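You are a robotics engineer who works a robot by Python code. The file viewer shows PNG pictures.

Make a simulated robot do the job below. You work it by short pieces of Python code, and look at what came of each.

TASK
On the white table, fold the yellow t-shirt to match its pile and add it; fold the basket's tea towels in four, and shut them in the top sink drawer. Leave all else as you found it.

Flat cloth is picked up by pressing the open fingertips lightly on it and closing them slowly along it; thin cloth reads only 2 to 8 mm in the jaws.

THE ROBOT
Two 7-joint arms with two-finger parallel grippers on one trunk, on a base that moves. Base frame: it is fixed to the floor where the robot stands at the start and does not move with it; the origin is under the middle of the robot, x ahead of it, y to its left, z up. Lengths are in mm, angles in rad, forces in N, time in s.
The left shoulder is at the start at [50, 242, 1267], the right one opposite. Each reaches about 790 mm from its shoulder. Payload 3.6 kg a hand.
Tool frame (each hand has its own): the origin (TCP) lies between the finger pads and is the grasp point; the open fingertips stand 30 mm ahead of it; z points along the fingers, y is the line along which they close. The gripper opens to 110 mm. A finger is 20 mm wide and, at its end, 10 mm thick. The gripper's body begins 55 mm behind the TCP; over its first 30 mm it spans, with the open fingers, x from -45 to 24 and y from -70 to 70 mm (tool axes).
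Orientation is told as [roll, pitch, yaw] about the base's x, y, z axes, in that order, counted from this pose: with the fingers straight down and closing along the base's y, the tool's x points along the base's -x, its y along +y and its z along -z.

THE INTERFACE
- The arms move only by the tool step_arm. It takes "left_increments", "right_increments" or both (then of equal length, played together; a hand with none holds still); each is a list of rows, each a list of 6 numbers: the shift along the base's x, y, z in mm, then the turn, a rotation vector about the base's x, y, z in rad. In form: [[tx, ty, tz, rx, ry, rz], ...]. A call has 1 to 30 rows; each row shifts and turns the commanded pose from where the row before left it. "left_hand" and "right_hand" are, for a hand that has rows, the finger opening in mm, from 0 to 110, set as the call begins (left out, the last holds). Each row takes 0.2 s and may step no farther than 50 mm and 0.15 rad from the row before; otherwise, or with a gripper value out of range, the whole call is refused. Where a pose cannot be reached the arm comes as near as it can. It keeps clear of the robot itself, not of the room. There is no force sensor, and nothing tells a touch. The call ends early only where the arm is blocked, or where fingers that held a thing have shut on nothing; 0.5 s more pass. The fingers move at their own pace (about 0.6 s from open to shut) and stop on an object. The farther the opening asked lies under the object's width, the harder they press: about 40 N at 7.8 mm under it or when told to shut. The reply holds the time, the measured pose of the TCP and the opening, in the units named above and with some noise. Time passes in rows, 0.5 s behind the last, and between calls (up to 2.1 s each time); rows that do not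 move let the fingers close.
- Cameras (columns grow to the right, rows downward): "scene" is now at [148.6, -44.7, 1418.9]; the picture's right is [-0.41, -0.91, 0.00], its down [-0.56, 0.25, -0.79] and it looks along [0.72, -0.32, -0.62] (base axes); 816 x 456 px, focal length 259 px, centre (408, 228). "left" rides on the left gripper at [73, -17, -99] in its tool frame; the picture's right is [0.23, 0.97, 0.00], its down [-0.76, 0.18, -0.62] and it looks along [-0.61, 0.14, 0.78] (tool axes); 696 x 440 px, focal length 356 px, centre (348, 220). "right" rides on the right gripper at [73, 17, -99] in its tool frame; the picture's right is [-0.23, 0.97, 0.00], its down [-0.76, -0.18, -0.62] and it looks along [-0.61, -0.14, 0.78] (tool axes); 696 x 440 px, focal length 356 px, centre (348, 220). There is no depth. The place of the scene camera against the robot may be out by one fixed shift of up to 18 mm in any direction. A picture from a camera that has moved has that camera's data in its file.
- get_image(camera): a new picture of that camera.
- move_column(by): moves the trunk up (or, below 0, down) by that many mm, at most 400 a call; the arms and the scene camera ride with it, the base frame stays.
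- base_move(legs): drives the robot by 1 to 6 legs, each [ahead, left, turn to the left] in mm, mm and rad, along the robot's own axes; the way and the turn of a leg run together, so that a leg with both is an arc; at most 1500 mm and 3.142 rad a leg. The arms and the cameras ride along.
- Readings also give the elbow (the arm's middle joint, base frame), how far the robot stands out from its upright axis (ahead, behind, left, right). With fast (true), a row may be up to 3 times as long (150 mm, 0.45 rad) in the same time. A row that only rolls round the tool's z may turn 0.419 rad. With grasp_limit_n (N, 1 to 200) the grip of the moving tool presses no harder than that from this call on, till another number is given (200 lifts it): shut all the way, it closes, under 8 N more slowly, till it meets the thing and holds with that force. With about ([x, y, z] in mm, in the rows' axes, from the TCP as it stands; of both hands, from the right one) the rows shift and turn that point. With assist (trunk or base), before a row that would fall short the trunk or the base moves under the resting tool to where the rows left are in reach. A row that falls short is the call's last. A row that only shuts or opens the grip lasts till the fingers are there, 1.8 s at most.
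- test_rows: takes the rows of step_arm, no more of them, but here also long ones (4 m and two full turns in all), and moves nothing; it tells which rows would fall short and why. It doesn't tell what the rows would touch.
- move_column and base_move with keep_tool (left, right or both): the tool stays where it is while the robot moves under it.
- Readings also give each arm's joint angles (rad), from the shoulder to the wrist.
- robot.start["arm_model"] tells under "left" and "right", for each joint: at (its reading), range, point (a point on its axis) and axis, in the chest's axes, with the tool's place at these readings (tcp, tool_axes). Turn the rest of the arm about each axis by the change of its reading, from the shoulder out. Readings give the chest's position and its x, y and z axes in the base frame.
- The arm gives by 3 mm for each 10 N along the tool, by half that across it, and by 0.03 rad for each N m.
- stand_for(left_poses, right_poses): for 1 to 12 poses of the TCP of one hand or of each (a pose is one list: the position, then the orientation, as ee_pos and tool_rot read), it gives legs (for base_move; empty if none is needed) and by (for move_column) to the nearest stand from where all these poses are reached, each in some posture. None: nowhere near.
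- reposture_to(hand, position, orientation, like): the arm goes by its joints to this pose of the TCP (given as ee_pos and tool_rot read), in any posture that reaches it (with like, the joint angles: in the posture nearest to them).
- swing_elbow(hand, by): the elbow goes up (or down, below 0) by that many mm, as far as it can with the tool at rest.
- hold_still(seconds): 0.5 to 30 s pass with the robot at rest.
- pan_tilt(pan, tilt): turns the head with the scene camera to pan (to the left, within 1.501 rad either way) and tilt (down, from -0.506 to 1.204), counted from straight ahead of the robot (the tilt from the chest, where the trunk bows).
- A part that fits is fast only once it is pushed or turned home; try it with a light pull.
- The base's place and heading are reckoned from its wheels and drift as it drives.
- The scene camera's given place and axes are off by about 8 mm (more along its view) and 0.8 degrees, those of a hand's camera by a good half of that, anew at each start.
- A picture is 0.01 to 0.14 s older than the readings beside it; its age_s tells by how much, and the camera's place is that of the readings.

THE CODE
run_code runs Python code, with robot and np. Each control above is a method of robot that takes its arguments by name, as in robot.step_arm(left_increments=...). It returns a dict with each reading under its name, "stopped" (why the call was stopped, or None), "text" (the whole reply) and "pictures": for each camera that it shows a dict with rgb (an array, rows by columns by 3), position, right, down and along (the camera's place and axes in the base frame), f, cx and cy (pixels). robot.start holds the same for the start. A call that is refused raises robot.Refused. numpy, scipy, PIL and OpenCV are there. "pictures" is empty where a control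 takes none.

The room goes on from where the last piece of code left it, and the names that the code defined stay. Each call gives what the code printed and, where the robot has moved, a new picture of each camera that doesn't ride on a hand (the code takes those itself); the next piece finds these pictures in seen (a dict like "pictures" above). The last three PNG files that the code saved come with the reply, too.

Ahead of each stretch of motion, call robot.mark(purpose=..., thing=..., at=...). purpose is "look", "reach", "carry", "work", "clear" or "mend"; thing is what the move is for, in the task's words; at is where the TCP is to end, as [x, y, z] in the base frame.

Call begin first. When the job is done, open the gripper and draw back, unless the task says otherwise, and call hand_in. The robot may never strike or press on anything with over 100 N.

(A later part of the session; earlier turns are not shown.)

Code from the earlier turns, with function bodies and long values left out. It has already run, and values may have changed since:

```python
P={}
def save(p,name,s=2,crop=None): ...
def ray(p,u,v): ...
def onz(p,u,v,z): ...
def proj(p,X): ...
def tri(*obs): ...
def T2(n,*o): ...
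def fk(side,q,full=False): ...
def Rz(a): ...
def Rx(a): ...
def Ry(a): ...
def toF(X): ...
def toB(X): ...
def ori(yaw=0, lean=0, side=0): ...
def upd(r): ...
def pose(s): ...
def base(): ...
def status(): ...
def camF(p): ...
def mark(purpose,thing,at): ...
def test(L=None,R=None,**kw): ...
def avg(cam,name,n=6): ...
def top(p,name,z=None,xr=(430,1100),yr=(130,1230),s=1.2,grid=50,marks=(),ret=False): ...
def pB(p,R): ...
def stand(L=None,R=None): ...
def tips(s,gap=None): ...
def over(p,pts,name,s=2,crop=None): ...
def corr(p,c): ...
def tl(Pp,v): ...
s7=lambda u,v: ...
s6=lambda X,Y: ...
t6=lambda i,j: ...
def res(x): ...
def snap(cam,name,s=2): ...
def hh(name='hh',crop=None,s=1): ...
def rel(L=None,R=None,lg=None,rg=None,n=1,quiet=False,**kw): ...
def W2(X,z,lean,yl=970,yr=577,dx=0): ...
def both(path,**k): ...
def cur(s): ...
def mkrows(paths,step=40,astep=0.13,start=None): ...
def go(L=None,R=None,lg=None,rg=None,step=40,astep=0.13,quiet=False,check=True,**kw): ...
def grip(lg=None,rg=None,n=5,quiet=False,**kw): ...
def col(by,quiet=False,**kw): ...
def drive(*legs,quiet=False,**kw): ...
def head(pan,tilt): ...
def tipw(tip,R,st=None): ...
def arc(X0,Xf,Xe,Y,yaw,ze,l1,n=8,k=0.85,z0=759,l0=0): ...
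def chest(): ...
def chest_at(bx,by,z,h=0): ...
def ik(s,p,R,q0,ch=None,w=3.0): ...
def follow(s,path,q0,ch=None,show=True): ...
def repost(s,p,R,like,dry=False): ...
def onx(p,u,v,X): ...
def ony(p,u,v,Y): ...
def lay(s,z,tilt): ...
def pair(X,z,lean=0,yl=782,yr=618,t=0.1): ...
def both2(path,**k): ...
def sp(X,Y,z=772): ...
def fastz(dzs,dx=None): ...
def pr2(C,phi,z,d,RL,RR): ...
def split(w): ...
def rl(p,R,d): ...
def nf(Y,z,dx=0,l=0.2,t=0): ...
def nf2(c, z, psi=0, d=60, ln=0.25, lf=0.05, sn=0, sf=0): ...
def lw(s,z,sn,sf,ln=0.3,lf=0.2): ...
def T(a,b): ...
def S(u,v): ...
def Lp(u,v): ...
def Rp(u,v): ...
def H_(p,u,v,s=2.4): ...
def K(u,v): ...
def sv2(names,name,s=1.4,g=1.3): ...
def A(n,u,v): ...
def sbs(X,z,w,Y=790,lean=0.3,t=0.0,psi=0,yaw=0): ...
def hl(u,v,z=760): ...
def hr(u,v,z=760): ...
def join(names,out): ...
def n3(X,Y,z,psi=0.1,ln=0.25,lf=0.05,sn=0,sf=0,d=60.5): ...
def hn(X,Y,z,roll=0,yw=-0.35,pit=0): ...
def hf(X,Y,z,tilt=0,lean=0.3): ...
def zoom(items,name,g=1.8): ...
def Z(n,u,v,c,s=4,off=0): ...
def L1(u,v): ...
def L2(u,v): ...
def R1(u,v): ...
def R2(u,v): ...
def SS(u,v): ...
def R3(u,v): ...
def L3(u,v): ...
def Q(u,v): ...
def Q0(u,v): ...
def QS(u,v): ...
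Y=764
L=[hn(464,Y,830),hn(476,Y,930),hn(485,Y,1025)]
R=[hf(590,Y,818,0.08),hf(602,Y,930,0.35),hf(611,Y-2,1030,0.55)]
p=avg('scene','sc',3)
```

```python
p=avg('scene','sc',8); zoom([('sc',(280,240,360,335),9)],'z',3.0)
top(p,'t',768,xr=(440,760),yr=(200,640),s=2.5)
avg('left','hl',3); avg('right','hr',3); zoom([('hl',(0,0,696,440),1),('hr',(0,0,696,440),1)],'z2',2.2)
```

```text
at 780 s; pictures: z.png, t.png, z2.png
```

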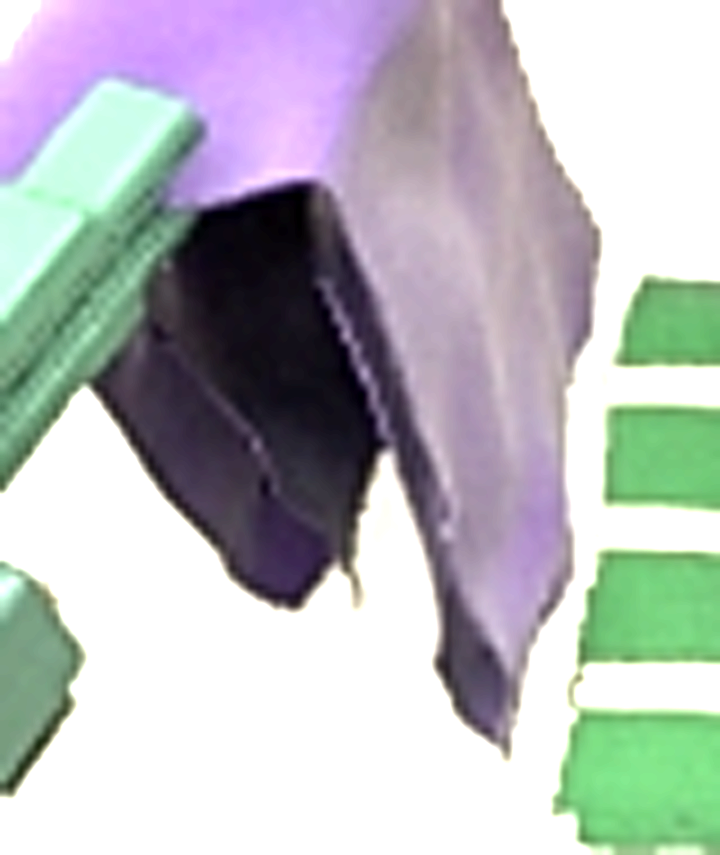

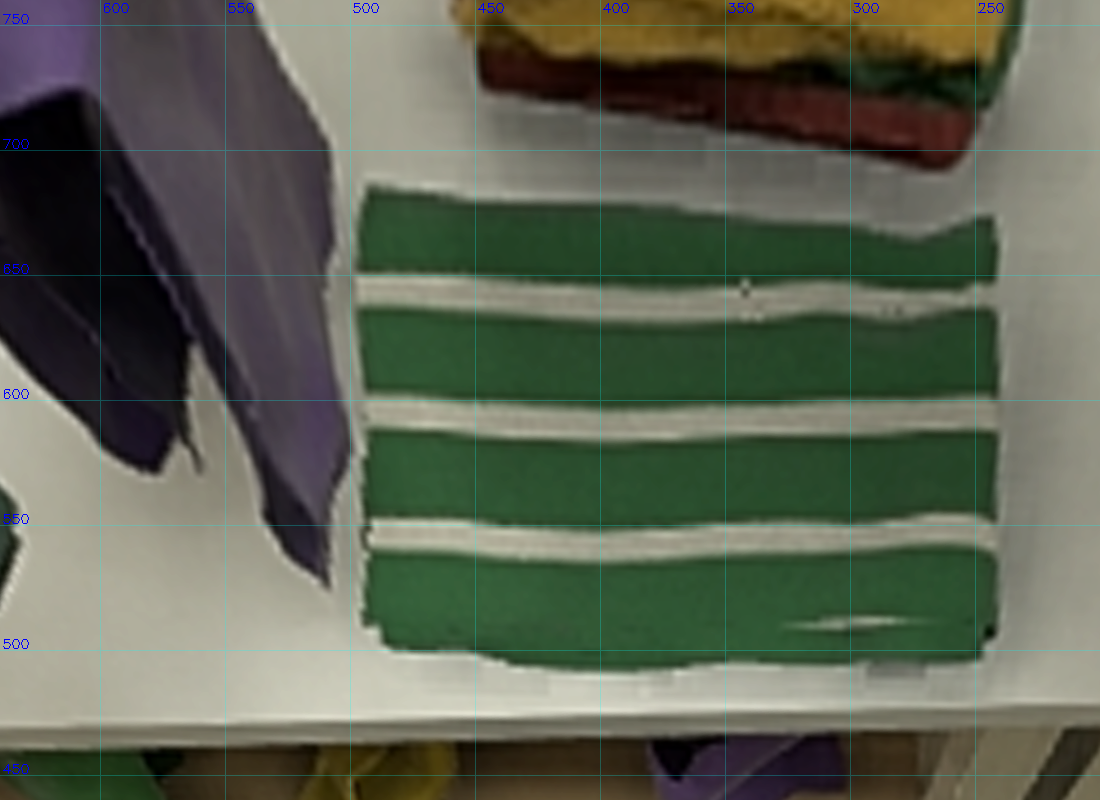

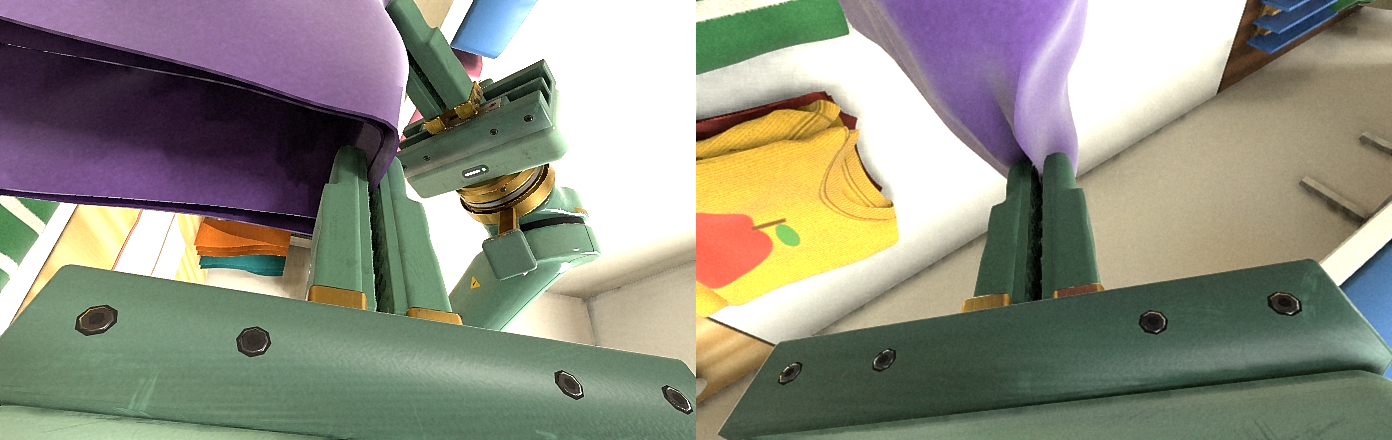

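```python
mark('carry','purple tea towel',[500,283,794])
L=[hn(528,519,1003,0.08),hn(528,488,984,.22),hn(528,413,926,.48)]
R=[hf(655,515,1008,.55),hf(655,482,990,.55),hf(655,401,928,.55)]
print(test(L,R))
go(L,R,step=25)
p=avg('scene','sc',3); zoom([('sc',(290,200,500,360),5.5)],'z',2.4)
```

```text
every row is in reach
left [500.2 421.4 930.9] rpy [1.39, 0.44, -1.96] gap 2.6 elb [ 366.8  740.1 1078.1] q [1.02, 0.58, -2.03, 2.07, -0.26, -1.74, 0.41]
right [646.9 385.5 952.7] rpy [0.55, -0.3, 0.0] gap 3.1 elb [ 432.9   51.1 1138.1] q [1.27, 0.27, -1.44, 1.35, 1.53, -1.04, 1.22]
base [95.452, 350.711, -0.013] chest [ 130.9  352.6 1255. ] bow 0.094 t 782.3 stopped None
at 783 s; pictures: scene, z.png
```

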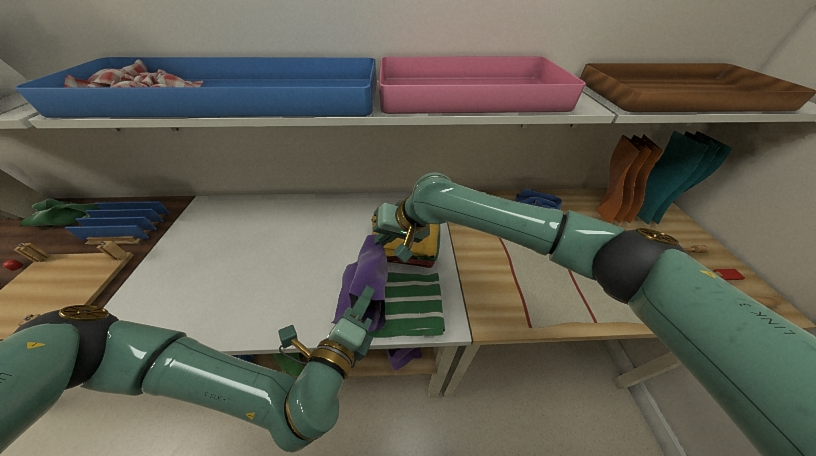

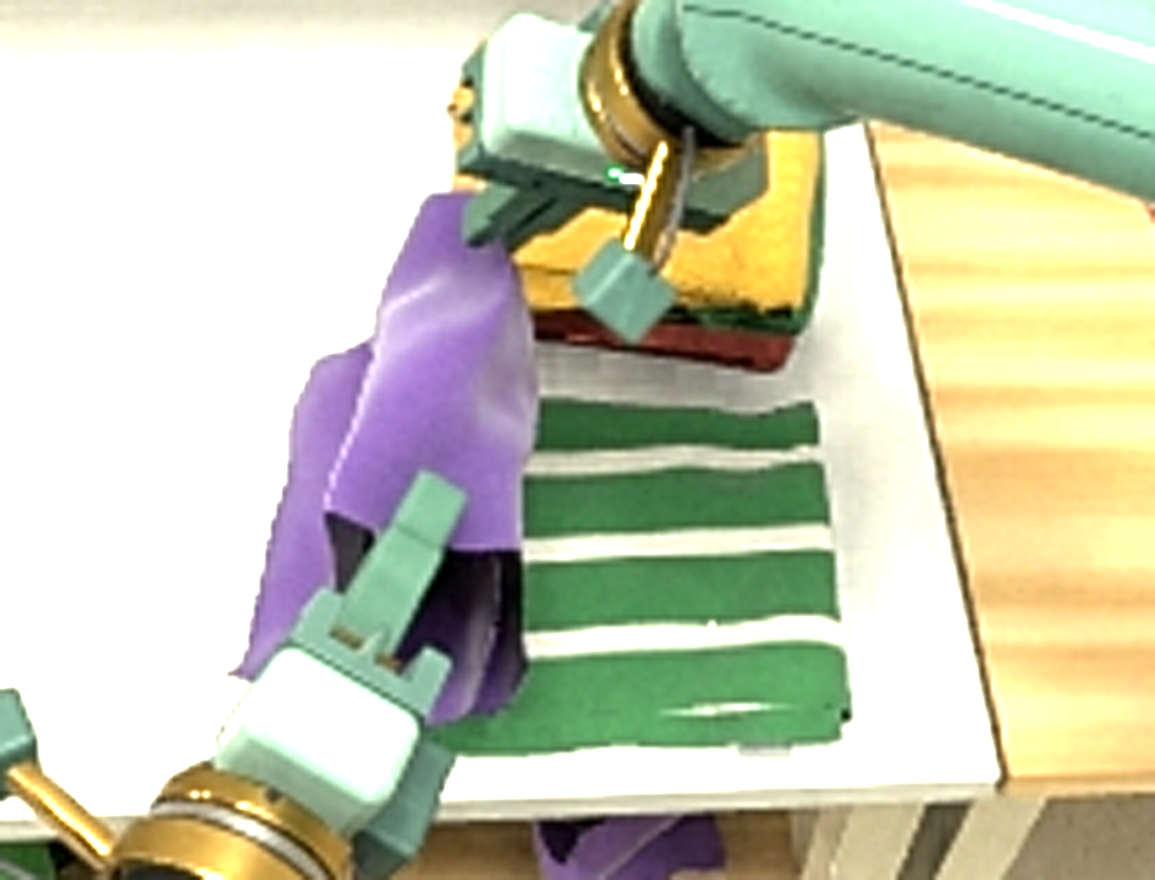

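```python
L=[hn(526,330,850,.72),hn(525,292,815,.88)]
R=[hf(652,313,846,.6),hf(651,274,806,.7)]
print(test(L,R))
go(L,R,step=25)
p=avg('scene','sc',4); top(p,'t',775,xr=(440,760),yr=(200,640),s=2.5); hh('hh')
```

```text
every row is in reach
left [497.3 298.5 822.4] rpy [1.18, 0.81, -2.08] gap 2.6 elb [ 357.4  588.2 1016.1] q [0.85, 0.07, -2.03, 1.45, -0.07, -1.76, 0.13]
right [643.8 254.2 828.6] rpy [0.7, -0.3, -0.0] gap 3.1 elb [ 370.6  -12.  1069.9] q [0.95, 0.48, -1.28, 1.15, 1.85, -0.81, 0.39]
base [95.452, 350.711, -0.013] chest [ 130.8  352.6 1255.4] bow 0.094 t 785.2 stopped None
at 785 s; pictures: scene, t.png, hh.png
```

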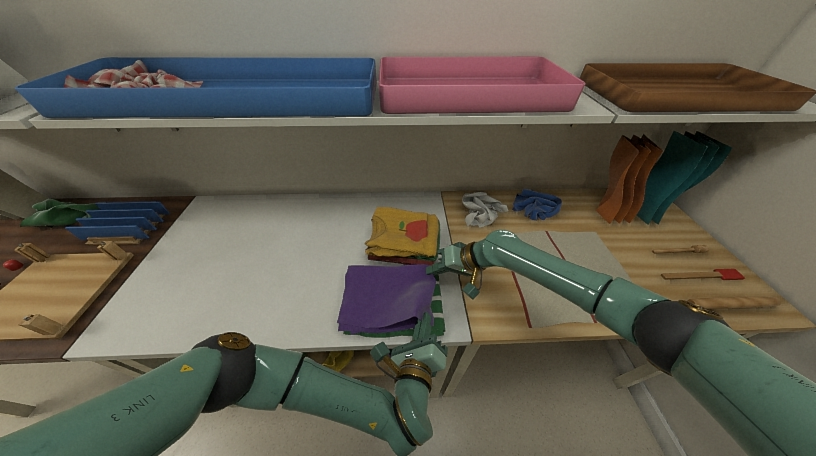

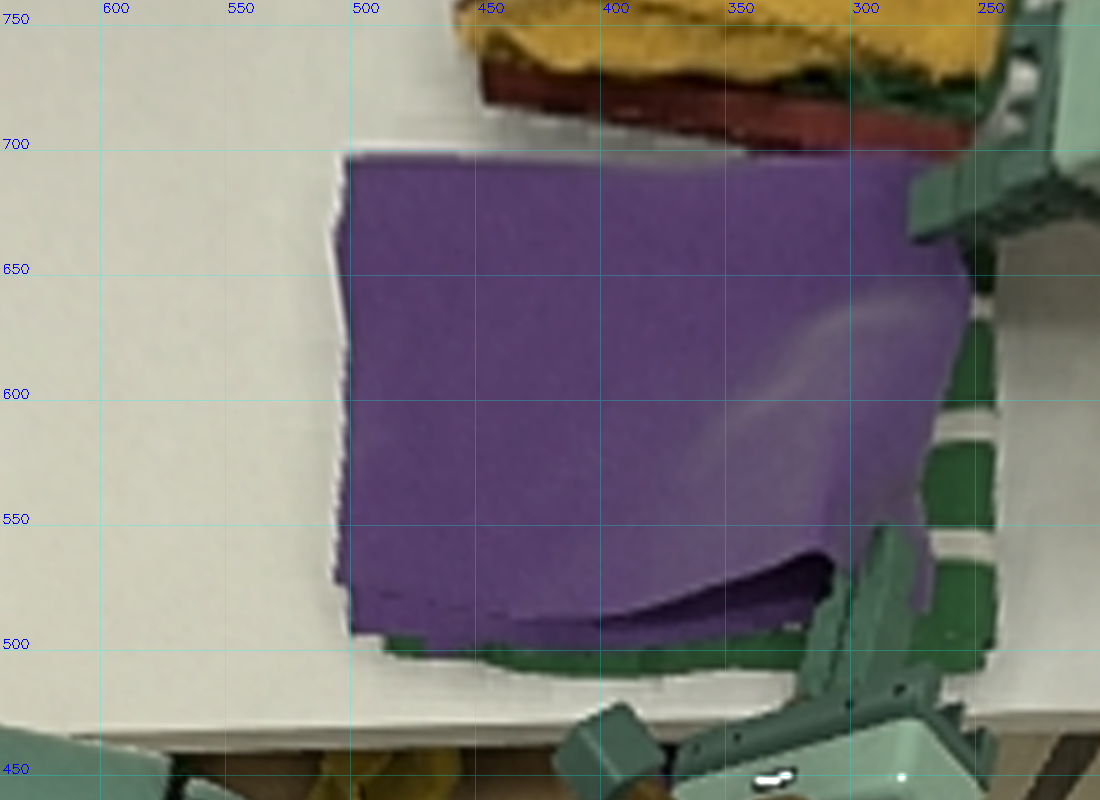

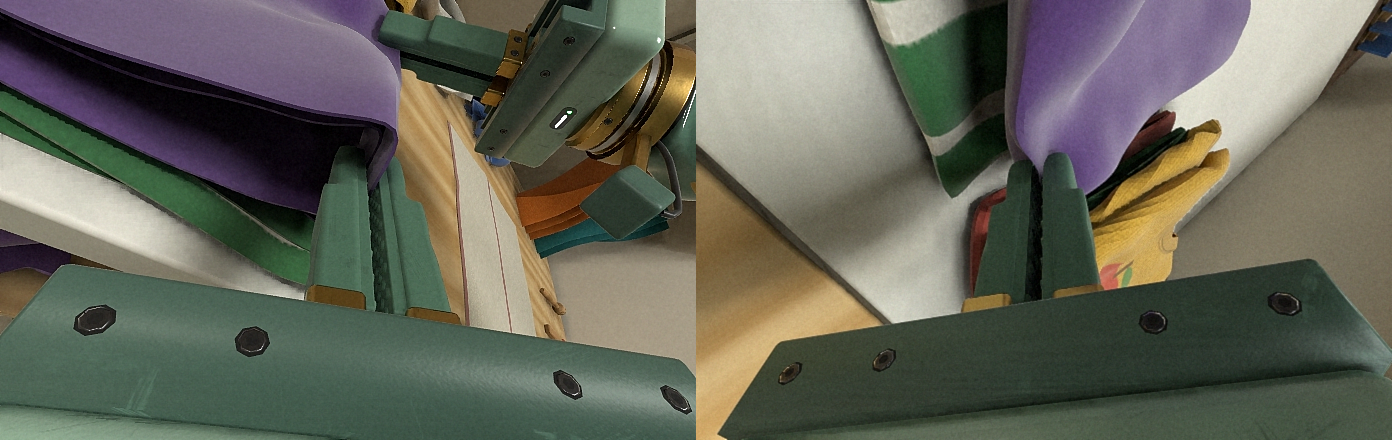

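```python
L=[hn(524,274,797,1.08)]
R=[hf(650,256,785,.75)]
print(test(L,R))
go(L,R,step=12,astep=0.08)
p=avg('scene','sc',4); top(p,'t',778,xr=(440,760),yr=(200,640),s=2.5); hh('hh')
```

```text
every row is in reach
left [496.1 278.4 806.2] rpy [1.0, 0.97, -2.23] gap 2.6 elb [ 352.   553.4 1016. ] q [0.84, -0.04, -2.05, 1.32, 0.04, -1.78, -0.02]
right [643.  235.2 805.5] rpy [0.75, -0.3, 0.0] gap 3.1 elb [ 360.6   -3.8 1054.9] q [0.88, 0.45, -1.18, 1.01, 2.0, -0.87, 0.15]
base [95.452, 350.711, -0.013] chest [ 130.7  352.6 1255.6] bow 0.093 t 786.9 stopped None
at 787 s; pictures: scene, t.png, hh.png
```

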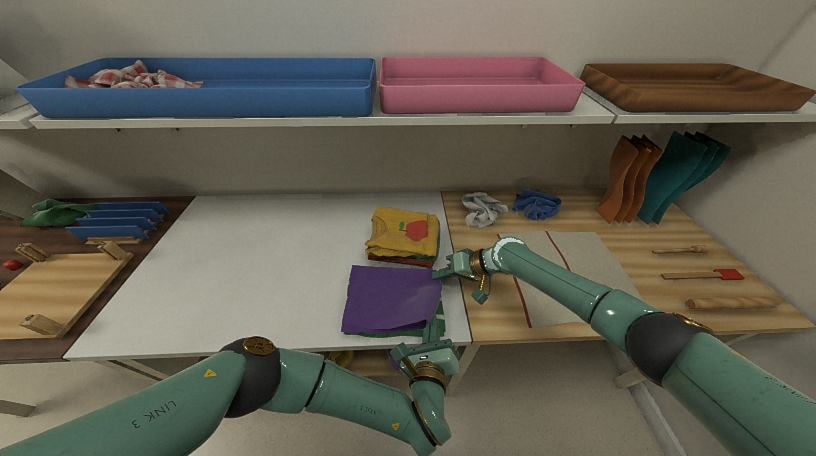

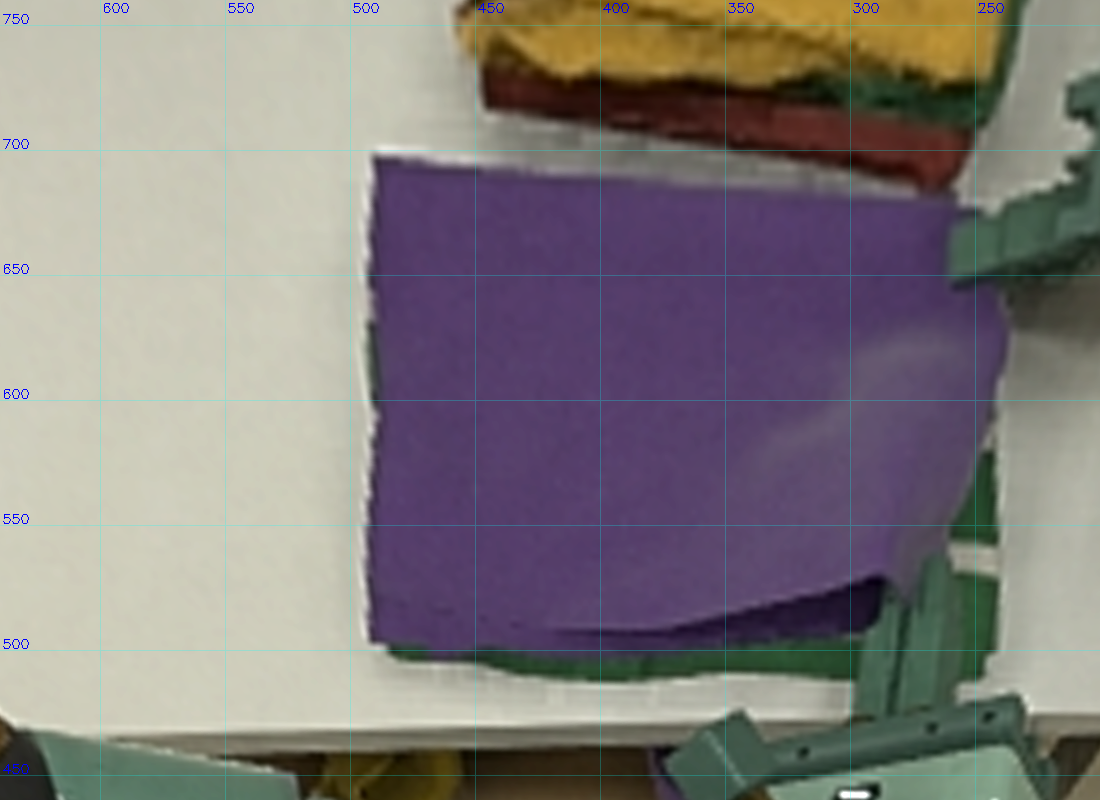

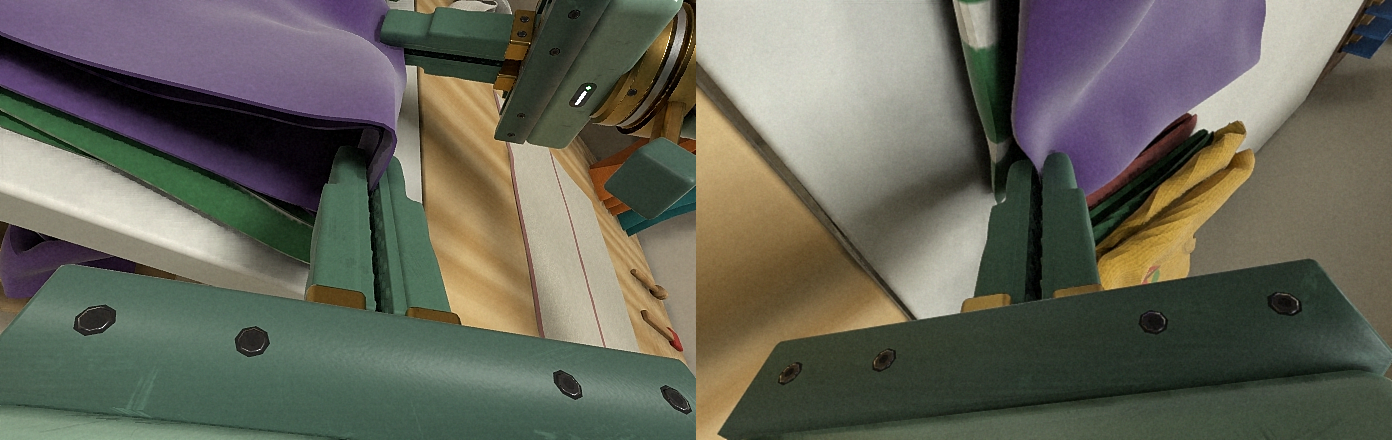

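```python
mark('clear','purple tea towel',[600,600,1130])
grip(14,26,n=3,quiet=True)
pl,Rl=hn(524,274,797,1.08); pr,Rr=hf(650,256,785,.75)
L=[(pl-Rl[:,2]*55,Rl),hn(470,330,860,0.6),tipw([520,480,980],ori(-0.8,0.75,-0.3)),tipw([600,600,1100],ori(0,0.15,0))]
R=[(pr-Rr[:,2]*45,Rr),hf(640,190,880,0.5),hf(620,140,980,0.25,0.22),tipw([600,100,1100],ori(0,0.15,0))]
print(test(L,R))
go(L[:1],R[:1],step=18,quiet=True)
go(L[1:],R[1:],lg=48,rg=48,step=45)
p=avg('scene','sc',4); top(p,'t',778,xr=(440,960),yr=(200,640),s=2)
```

```text
every row is in reach
left [ 595.2  599.6 1130.1] rpy [-0.0, -0.15, 0.0] gap 47.6 elb [ 383.   805.2 1231. ] q [1.52, 0.84, -1.17, 1.8, 2.22, -2.25, 1.72]
right [ 595.1   99.5 1129. ] rpy [-0.0, -0.15, 0.0] gap 47.9 elb [ 369.  -109.4 1284. ] q [1.8, 0.86, -1.55, 1.78, 2.19, -1.93, 1.53]
base [95.452, 350.711, -0.013] chest [ 130.8  352.7 1254.7] bow 0.094 t 794.9 stopped None
at 795 s; pictures: scene, t.png
```

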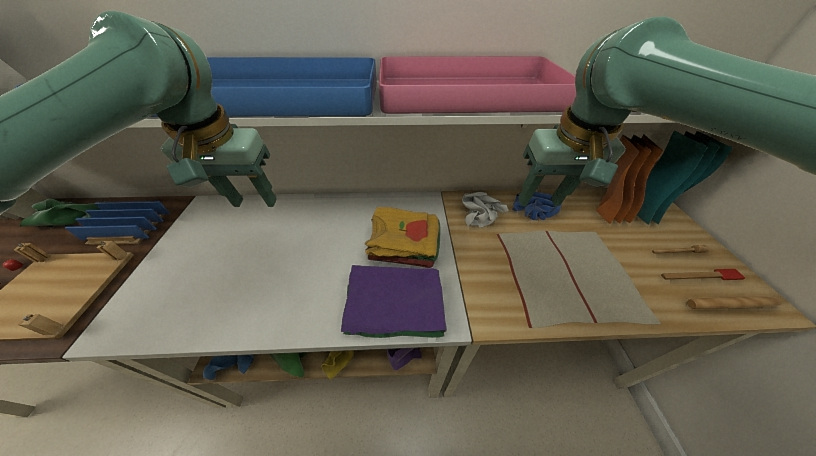

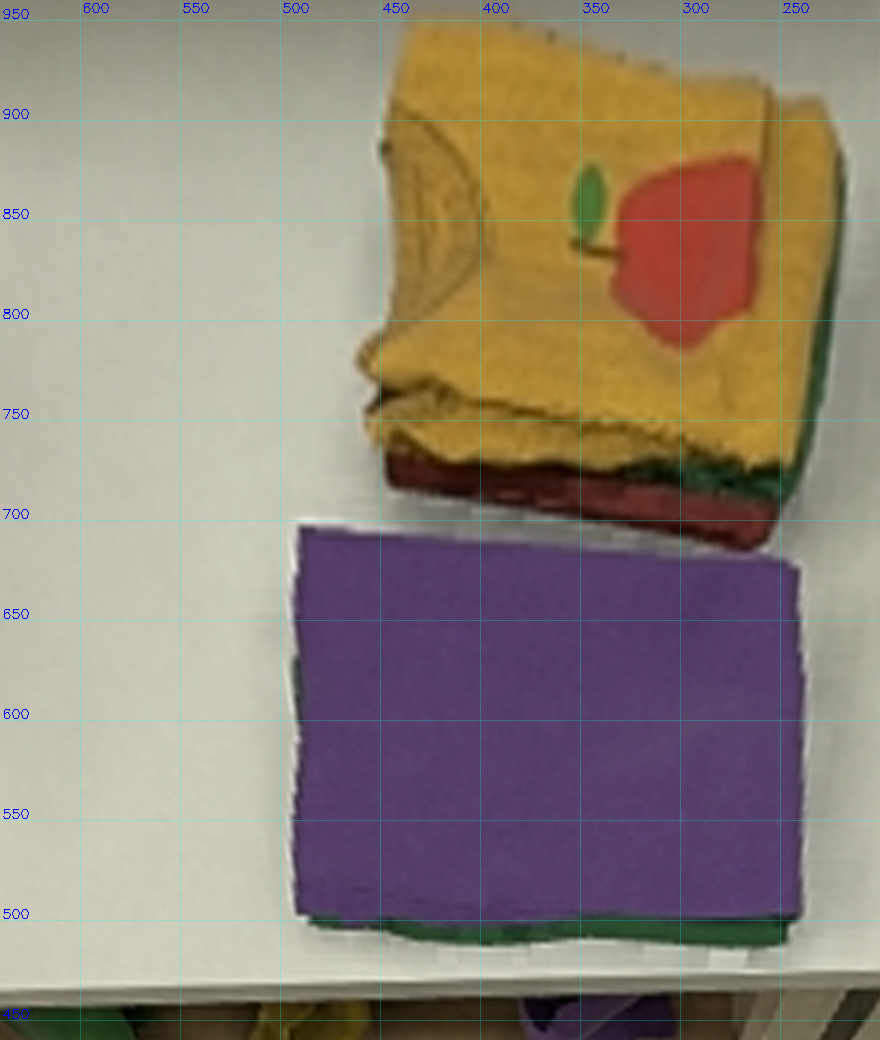

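```python
mark('reach','checked tea towel',[725,1235,1315])
col(185,quiet=True)
b=base(); print(b)
d=Rz(-b[2])@np.array([224-b[0],985-b[1],0])
drive([d[0],d[1],0])
p=avg('scene','sc',6); top(p,'t',1175,xr=(780,1080),yr=(830,1180),s=3.5); save(p,'sc',1.5)
```

```text
(np.float64(95.4524323316559), np.float64(350.71089683950606), -0.0129999999999999)
left [ 723.4 1261.6 1314.6] rpy [-0.0, -0.15, 0.01] gap 47.6 elb [ 485.8 1459.3 1466.2] q [1.68, 0.82, -1.51, 1.67, 2.16, -1.94, 1.49]
right [ 726.2  761.8 1314.1] rpy [-0.0, -0.15, 0.01] gap 47.9 elb [ 484.6  564.8 1480. ] q [1.75, 0.8, -1.61, 1.65, 2.17, -1.86, 1.43]
base [227.556, 1011.118, -0.002] chest [ 232.  1011.6 1442.4] bow 0.014 t 802.1 stopped None
at 802 s; pictures: scene, t.png, sc.png
```

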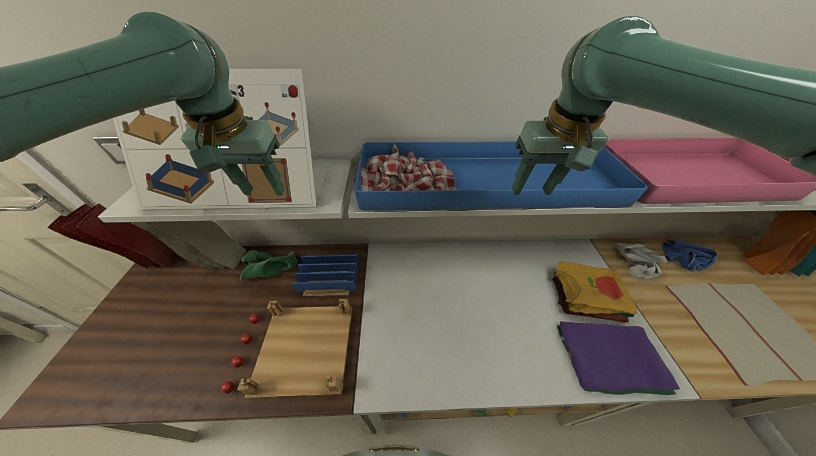

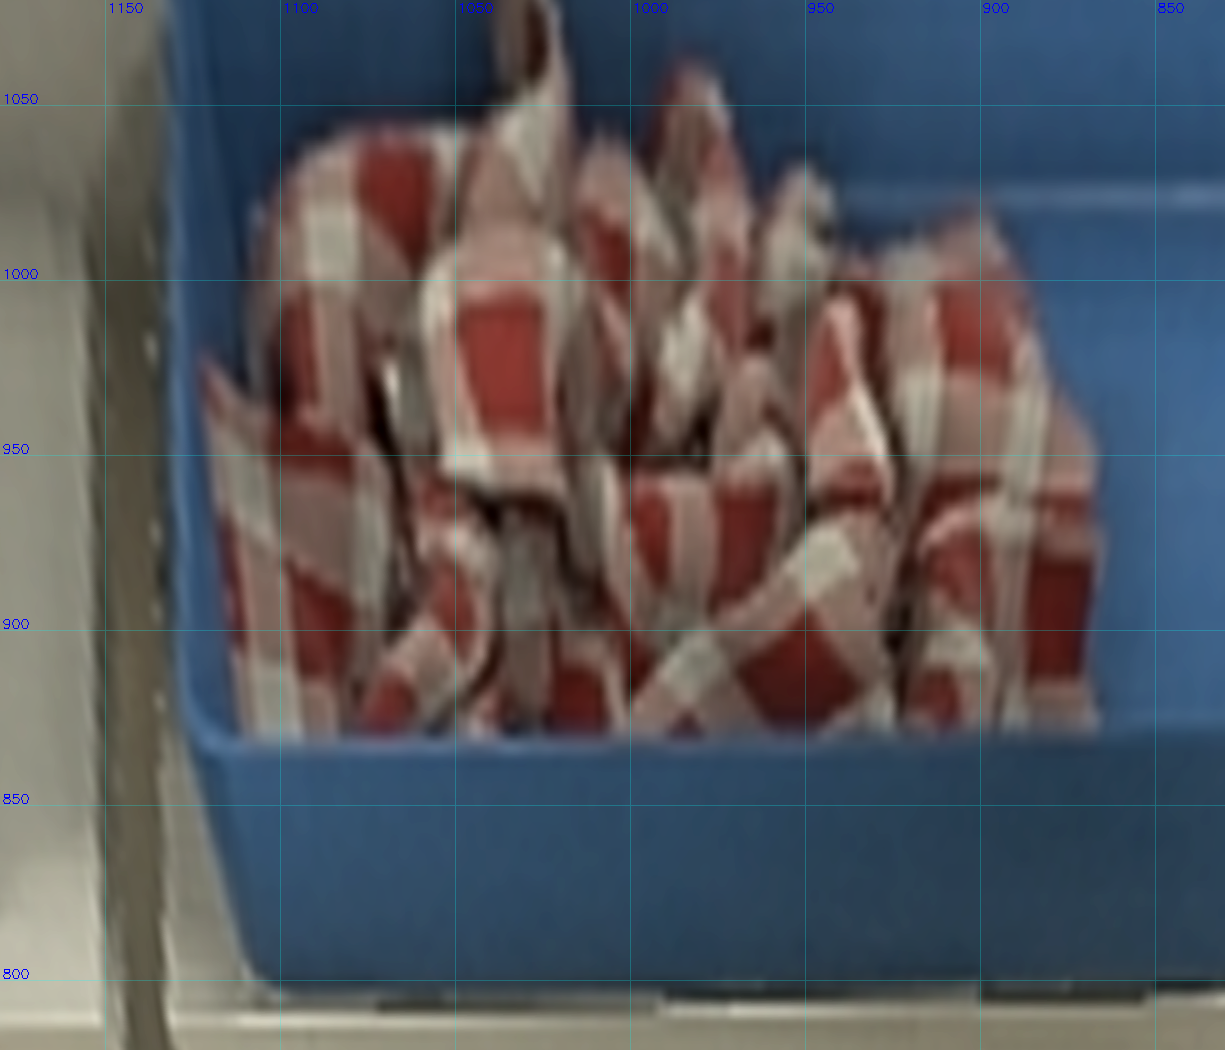

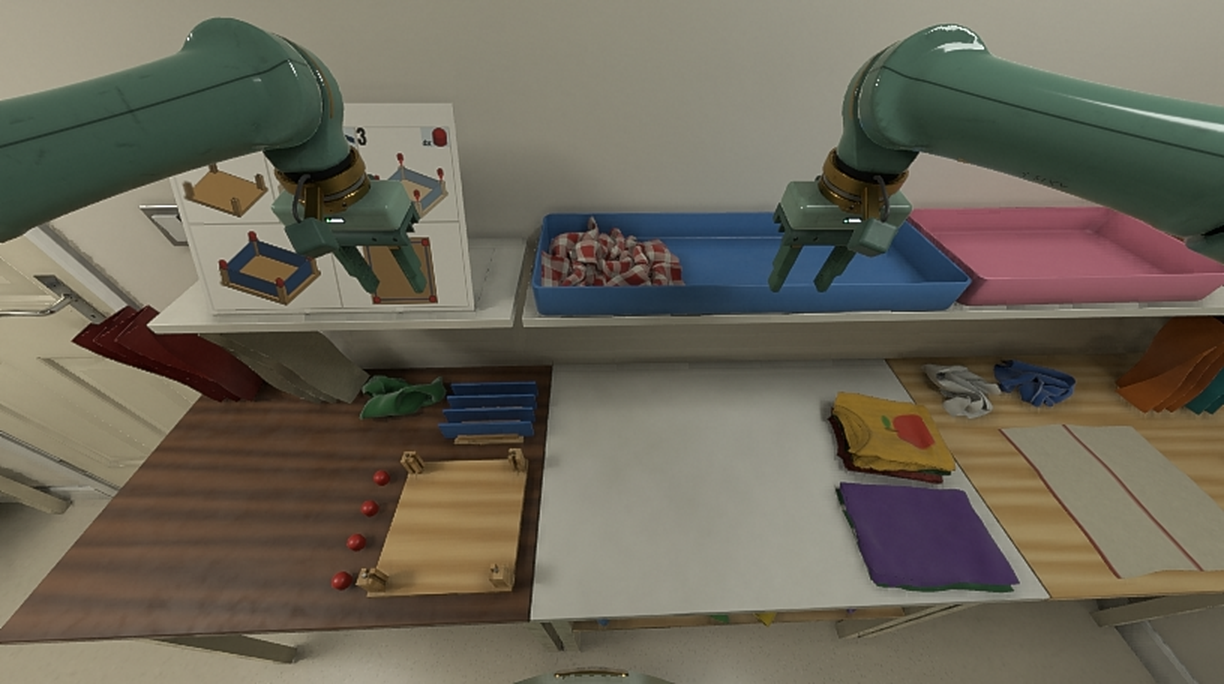

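```python
mark('reach','checked tea towel',[870,1065,1305])
RL=ori(0,0.15,0)
L=[tipw([770,1120,1290],RL),tipw([878,1062,1278],RL)]
R=[tipw([780,850,1290],RL),tipw([878,890,1278],RL)]
print(test(L,R))
go(L,R)
avg('left','hl',4); avg('right','hr',4); zoom([('hl',(100,0,600,300),2.6)],'z',1.6); zoom([('hr',(150,0,650,300),2.6)],'z2',1.6)
```

```text
left hand would fall short: row 2 (row 2: the arm is stretched; short by 23.0 mm and 0.0 rad; no clear posture reaches the last pose from here; it does with the base 100.0 mm ahead and 0.0 to the left; it does with the tool turned by [0.052, 0.524, 0.0] rad about the base axes; with assist the robot looks for a place from which the rows are in reach)
right hand would fall short: row 2 (row 2: the arm is stretched; short by 6.0 mm and 0.0 rad; no clear posture reaches the last pose from here; it does with the base 100.0 mm ahead and 0.0 to the left; it does with the tool turned by [0.035, 0.262, 0.0] rad about the base axes; with assist the robot looks for a place from which the rows are in reach)
Traceback (most recent call last):
  File "code209", line 6, in <module>
    go(L,R)
    ~~^^^^^
  File "code22", line 24, in go
    if 'every row is in reach' not in t: raise RuntimeError(t)
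                                         ^^^^^^^^^^^^^^^^^^^^^
RuntimeError: left hand would fall short: row 2 (row 2: the arm is stretched; short by 23.0 mm and 0.0 rad; no clear posture reaches the last pose from here; it does with the base 100.0 mm ahead and 0.0 to the left; it does with the tool turned by [0.052, 0.524, 0.0] rad about the base axes; with assist the robot looks for a place from which the rows are in reach)
right hand would fall short: row 2 (row 2: the arm is stretched; short by 6.0 mm and 0.0 rad; no clear posture reaches the last pose from here; it does with the base 100.0 mm ahead and 0.0 to the left; it does with the tool turned by [0.035, 0.262, 0.0] rad about the base axes; with assist the robot looks for a place from which the rows are in reach)
at 802 s; pictures: scene
```

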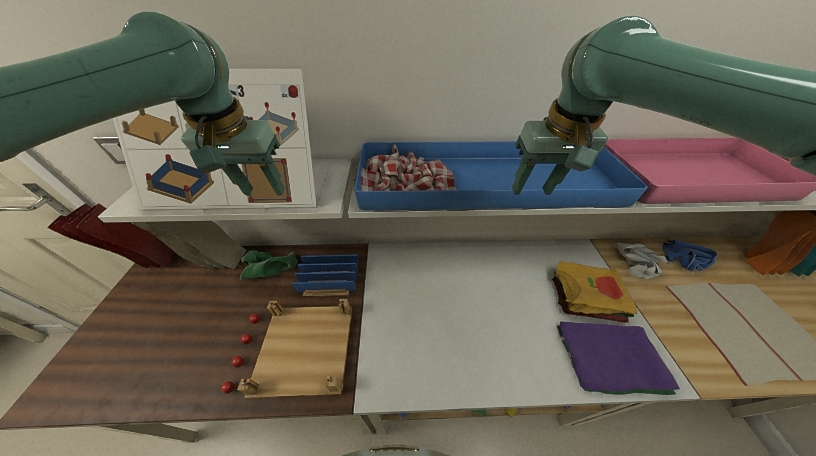

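```python
for X,ln in ((855,0.15),(850,0.15),(865,0.22),(845,0.15)):
    RL=ori(0,ln,0)
    print(X,ln,'hover',test([tipw([X,1068,1275],RL)],[tipw([X,890,1275],RL)])[:130])
    print(X,ln,'grasp',test([tipw([X,1068,1161],RL)],[tipw([X,890,1161],RL)])[:130])
```

```text
855 0.15 hover every row is in reach
855 0.15 grasp every row is in reach
850 0.15 hover every row is in reach
850 0.15 grasp every row is in reach
865 0.22 hover every row is in reach
865 0.22 grasp every row is in reach
845 0.15 hover every row is in reach
845 0.15 grasp every row is in reach
at 802 s; pictures: scene
```

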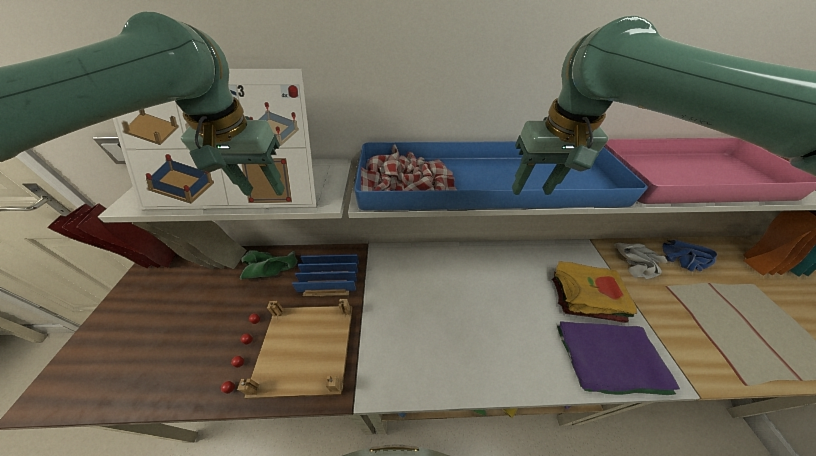

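```python
RL=ori(0,0.15,0)
L=[tipw([770,1120,1290],RL),tipw([853,1068,1280],RL)]
R=[tipw([780,850,1290],RL),tipw([862,890,1280],RL)]
go(L,R)
avg('left','hl',4); avg('right','hr',4); zoom([('hl',(100,0,600,300),2.6)],'z',1.6); zoom([('hr',(150,0,650,300),2.6)],'z2',1.6)
```

```text
left [ 847.5 1067.1 1310.7] rpy [0.0, -0.15, -0.0] gap 47.6 elb [ 556.8 1185.3 1470. ] q [1.66, -0.12, -1.48, 0.4, 2.05, -1.88, 1.12]
right [ 856.8  889.6 1309.5] rpy [-0.0, -0.15, 0.0] gap 47.9 elb [ 562.   778.6 1471.1] q [1.67, 0.06, -1.55, 0.56, 2.11, -1.85, 1.08]
base [227.467, 1011.008, -0.002] chest [ 231.5 1011.2 1442.3] bow 0.014 t 804.2 stopped None
at 804 s; pictures: scene, z.png, z2.png
```

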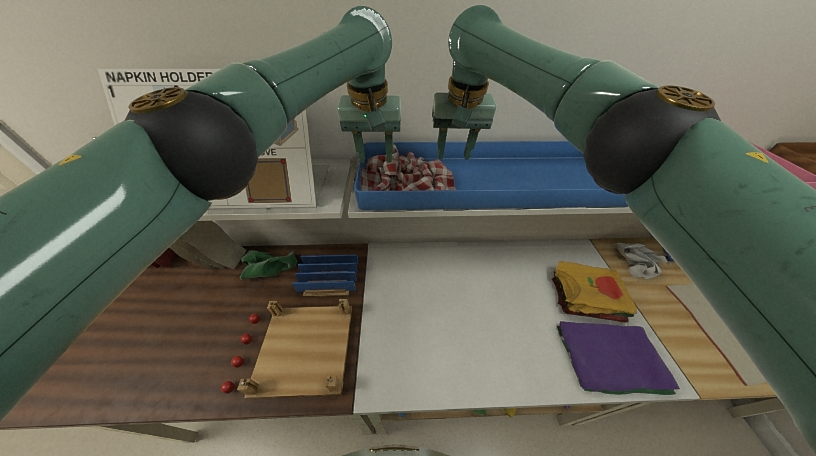

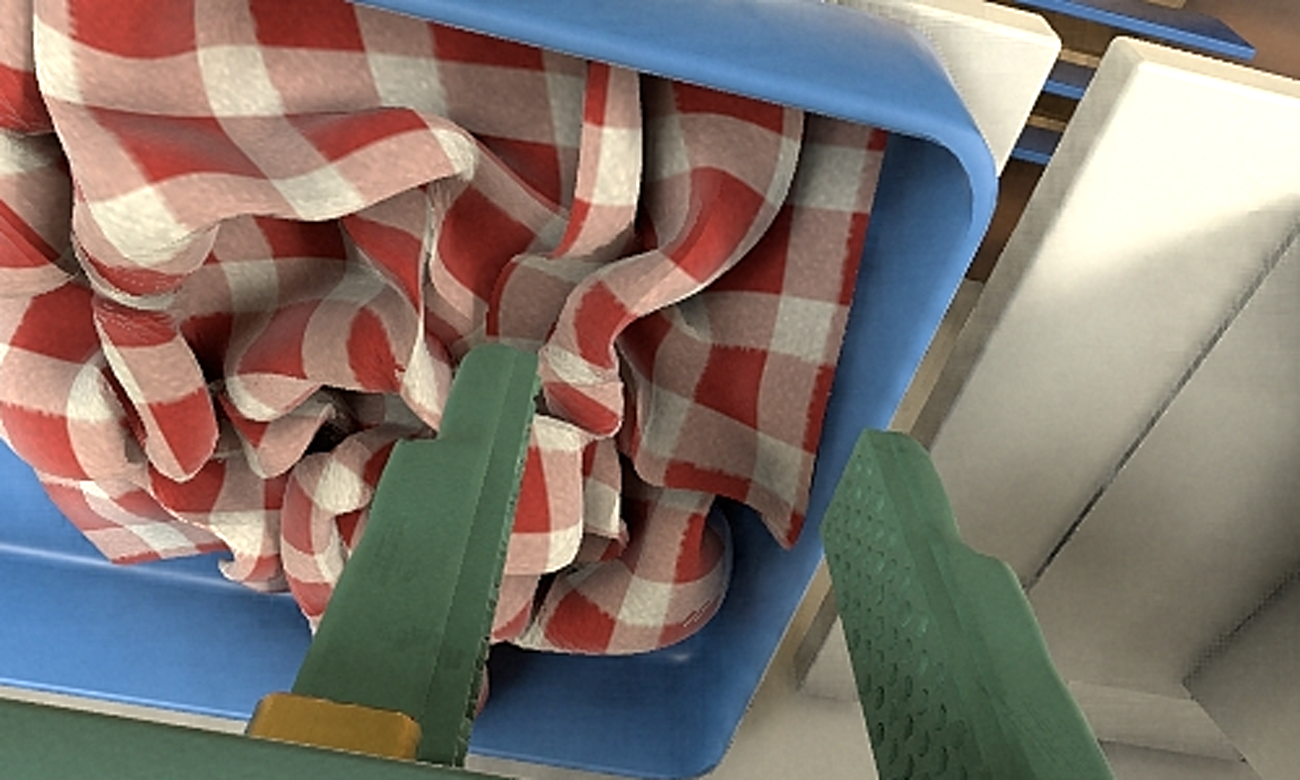

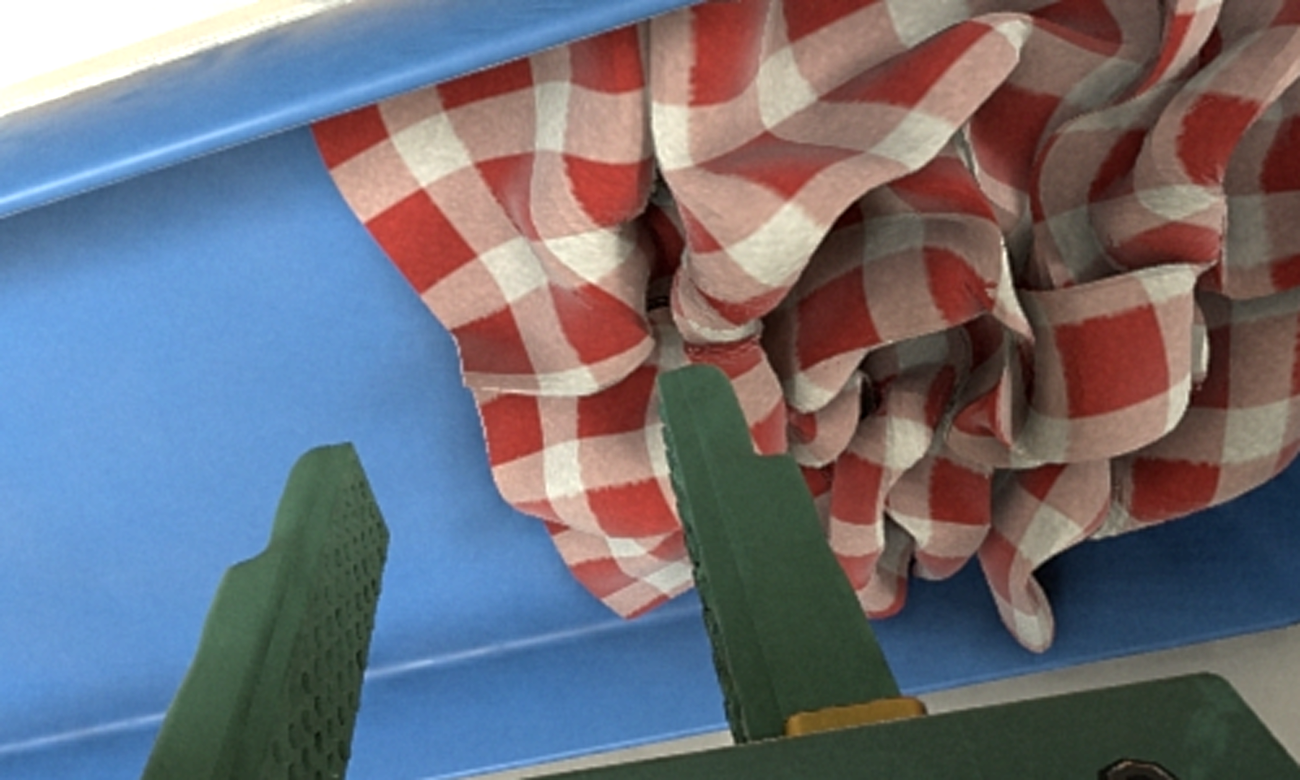

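```python
pl,pr,psn=P['hl'],P['hr'],P['sc']
zl=lambda x,y:(100+x/2.6,y/2.6); zr=lambda x,y:(150+x/2.6,y/2.6)
u,v=proj(psn,[978,1123,1175]); print('left peak',tri((pl,*zl(790,547)),(psn,u,v)))
print('rimL',[onz(pl,*zl(*q),1212).round() for q in((360,3),(640,72),(885,132),(950,160),(972,230),(880,440))])
print('rimR',[onz(pr,*zr(*q),1212).round() for q in((0,215),(310,124),(700,3))])
for z in (1165,1180): 
    print('left edge',z,[onz(pl,*zl(*q),z).round() for q in((885,132),(855,300),(815,450))])
    print('right edge',z,[onz(pr,*zr(*q),z).round() for q in((312,124),(365,222),(455,340))])
top(pl,'t',1170,xr=(800,1000),yr=(900,1140),s=4,grid=20)
top(pr,'t2',1170,xr=(800,1000),yr=(840,1120),s=4,grid=20)
```

```text
left peak (array([ 943.1, 1118.8, 1199.3]), [array([-3.2, -2.5]), array([-1. , -0.6])])
rimL [array([ 827., 1002., 1212.]), array([ 826., 1051., 1212.]), array([ 825., 1097., 1212.]), array([ 827., 1111., 1212.]), array([ 839., 1121., 1212.]), array([ 893., 1125., 1212.])]
rimR [array([ 829.,  793., 1212.]), array([ 827.,  859., 1212.]), array([ 824.,  934., 1212.])]
left edge 1165 [array([ 841., 1111., 1165.]), array([ 884., 1121., 1165.]), array([ 935., 1129., 1165.])]
right edge 1165 [array([ 843.,  848., 1165.]), array([ 869.,  852., 1165.]), array([ 909.,  864., 1165.])]
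left edge 1180 [array([ 836., 1107., 1180.]), array([ 876., 1116., 1180.]), array([ 924., 1123., 1180.])]
right edge 1180 [array([ 838.,  852., 1180.]), array([ 862.,  855., 1180.]), array([ 899.,  867., 1180.])]
at 804 s; pictures: t.png, t2.png
```

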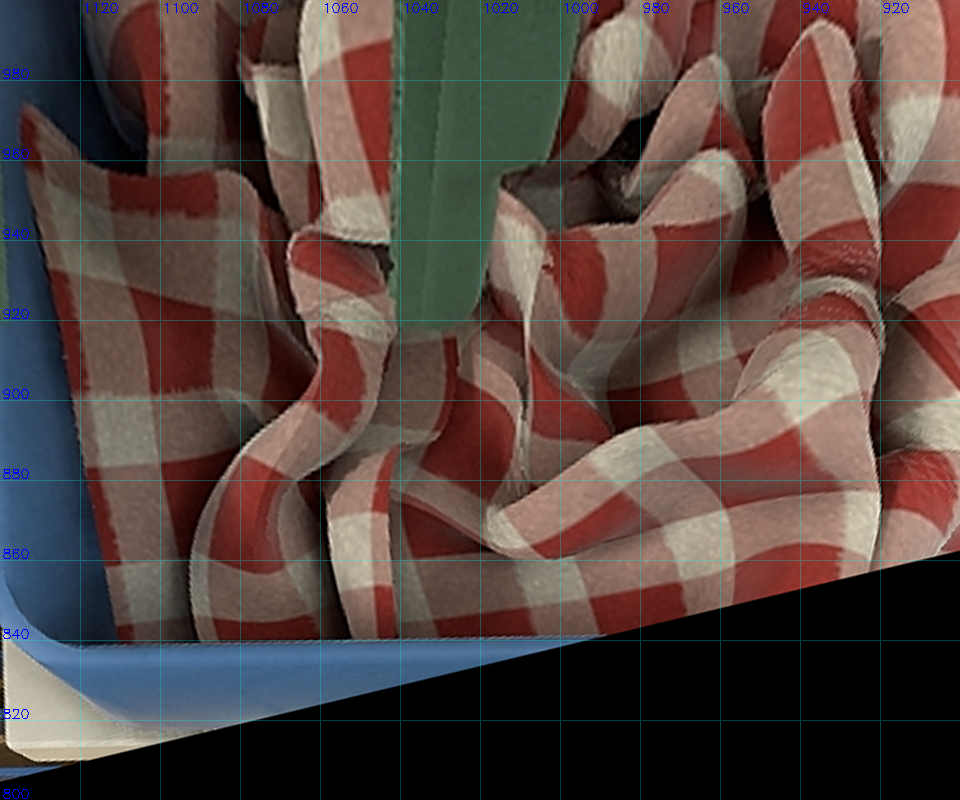

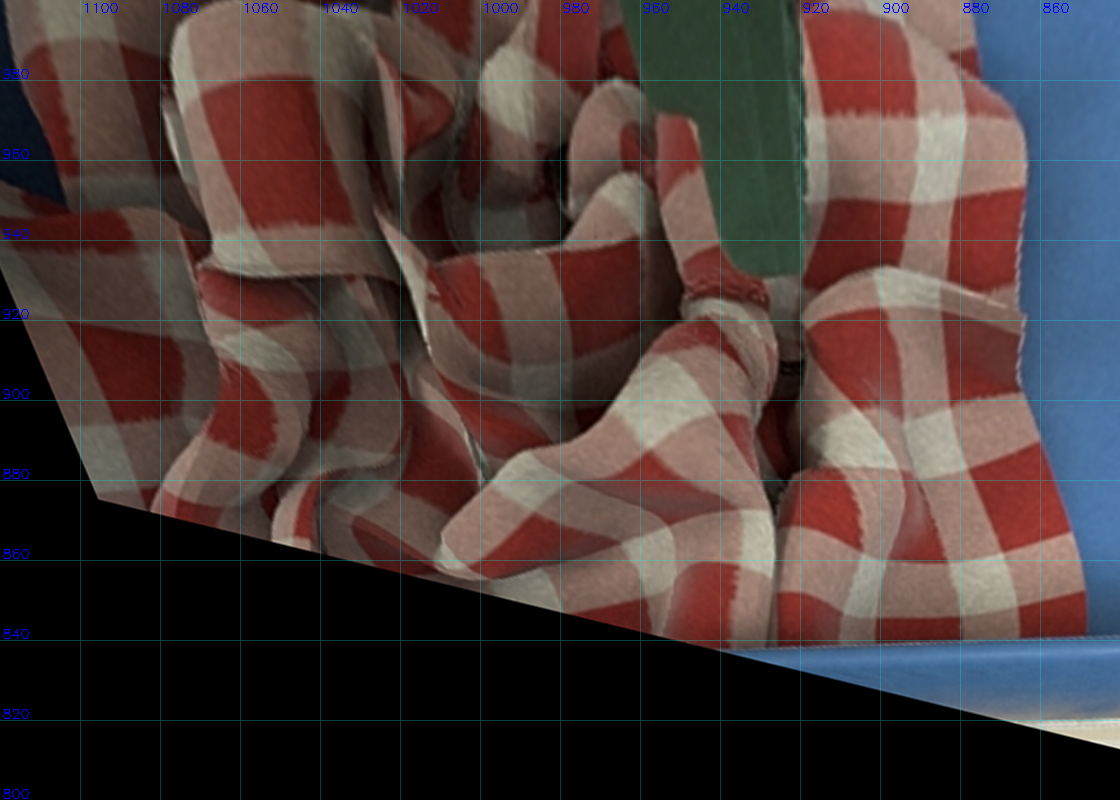

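```python
for a,b in (((462,152),(1010,35)),((140,228),(778,258)),((108,560),(627,615)),((325,190),(922,140)),((575,362),(1180,203)),((243,80),(785,88))):
    print(tri((pl,*zl(*a)),(pr,*zr(*b))))
print(pl['position'],pr['position'],psn['position'])
p=avg('scene','sc2',6)
zoom([('sc2',(345,130,475,215),9)],'z',1.8)
```

```text
(array([ 869.7, 1013.6, 1157. ]), [array([ 0.4, -5.5]), array([0.5, 5.7])])
(array([ 888.7,  949.6, 1195.3]), [array([ 0.1, -2. ]), array([0.3, 1.8])])
(array([1060.1,  894.5, 1152.9]), [array([ 0.2, -1.6]), array([0.4, 1.4])])
(array([ 877. ,  986.3, 1180.1]), [array([ 0.2, -3.3]), array([0.4, 3.2])])
(array([ 909.1, 1050.8, 1179.7]), [array([ 0.4, -3. ]), array([0.4, 3.2])])
(array([ 867.7,  960.8, 1155.5]), [array([ 0. , -2.8]), array([0.4, 2.6])])
[ 765.8 1044.4 1389.6] [ 766.   907.  1395.5] [ 343.  1001.5 1585.9]
at 804 s; pictures: z.png
```

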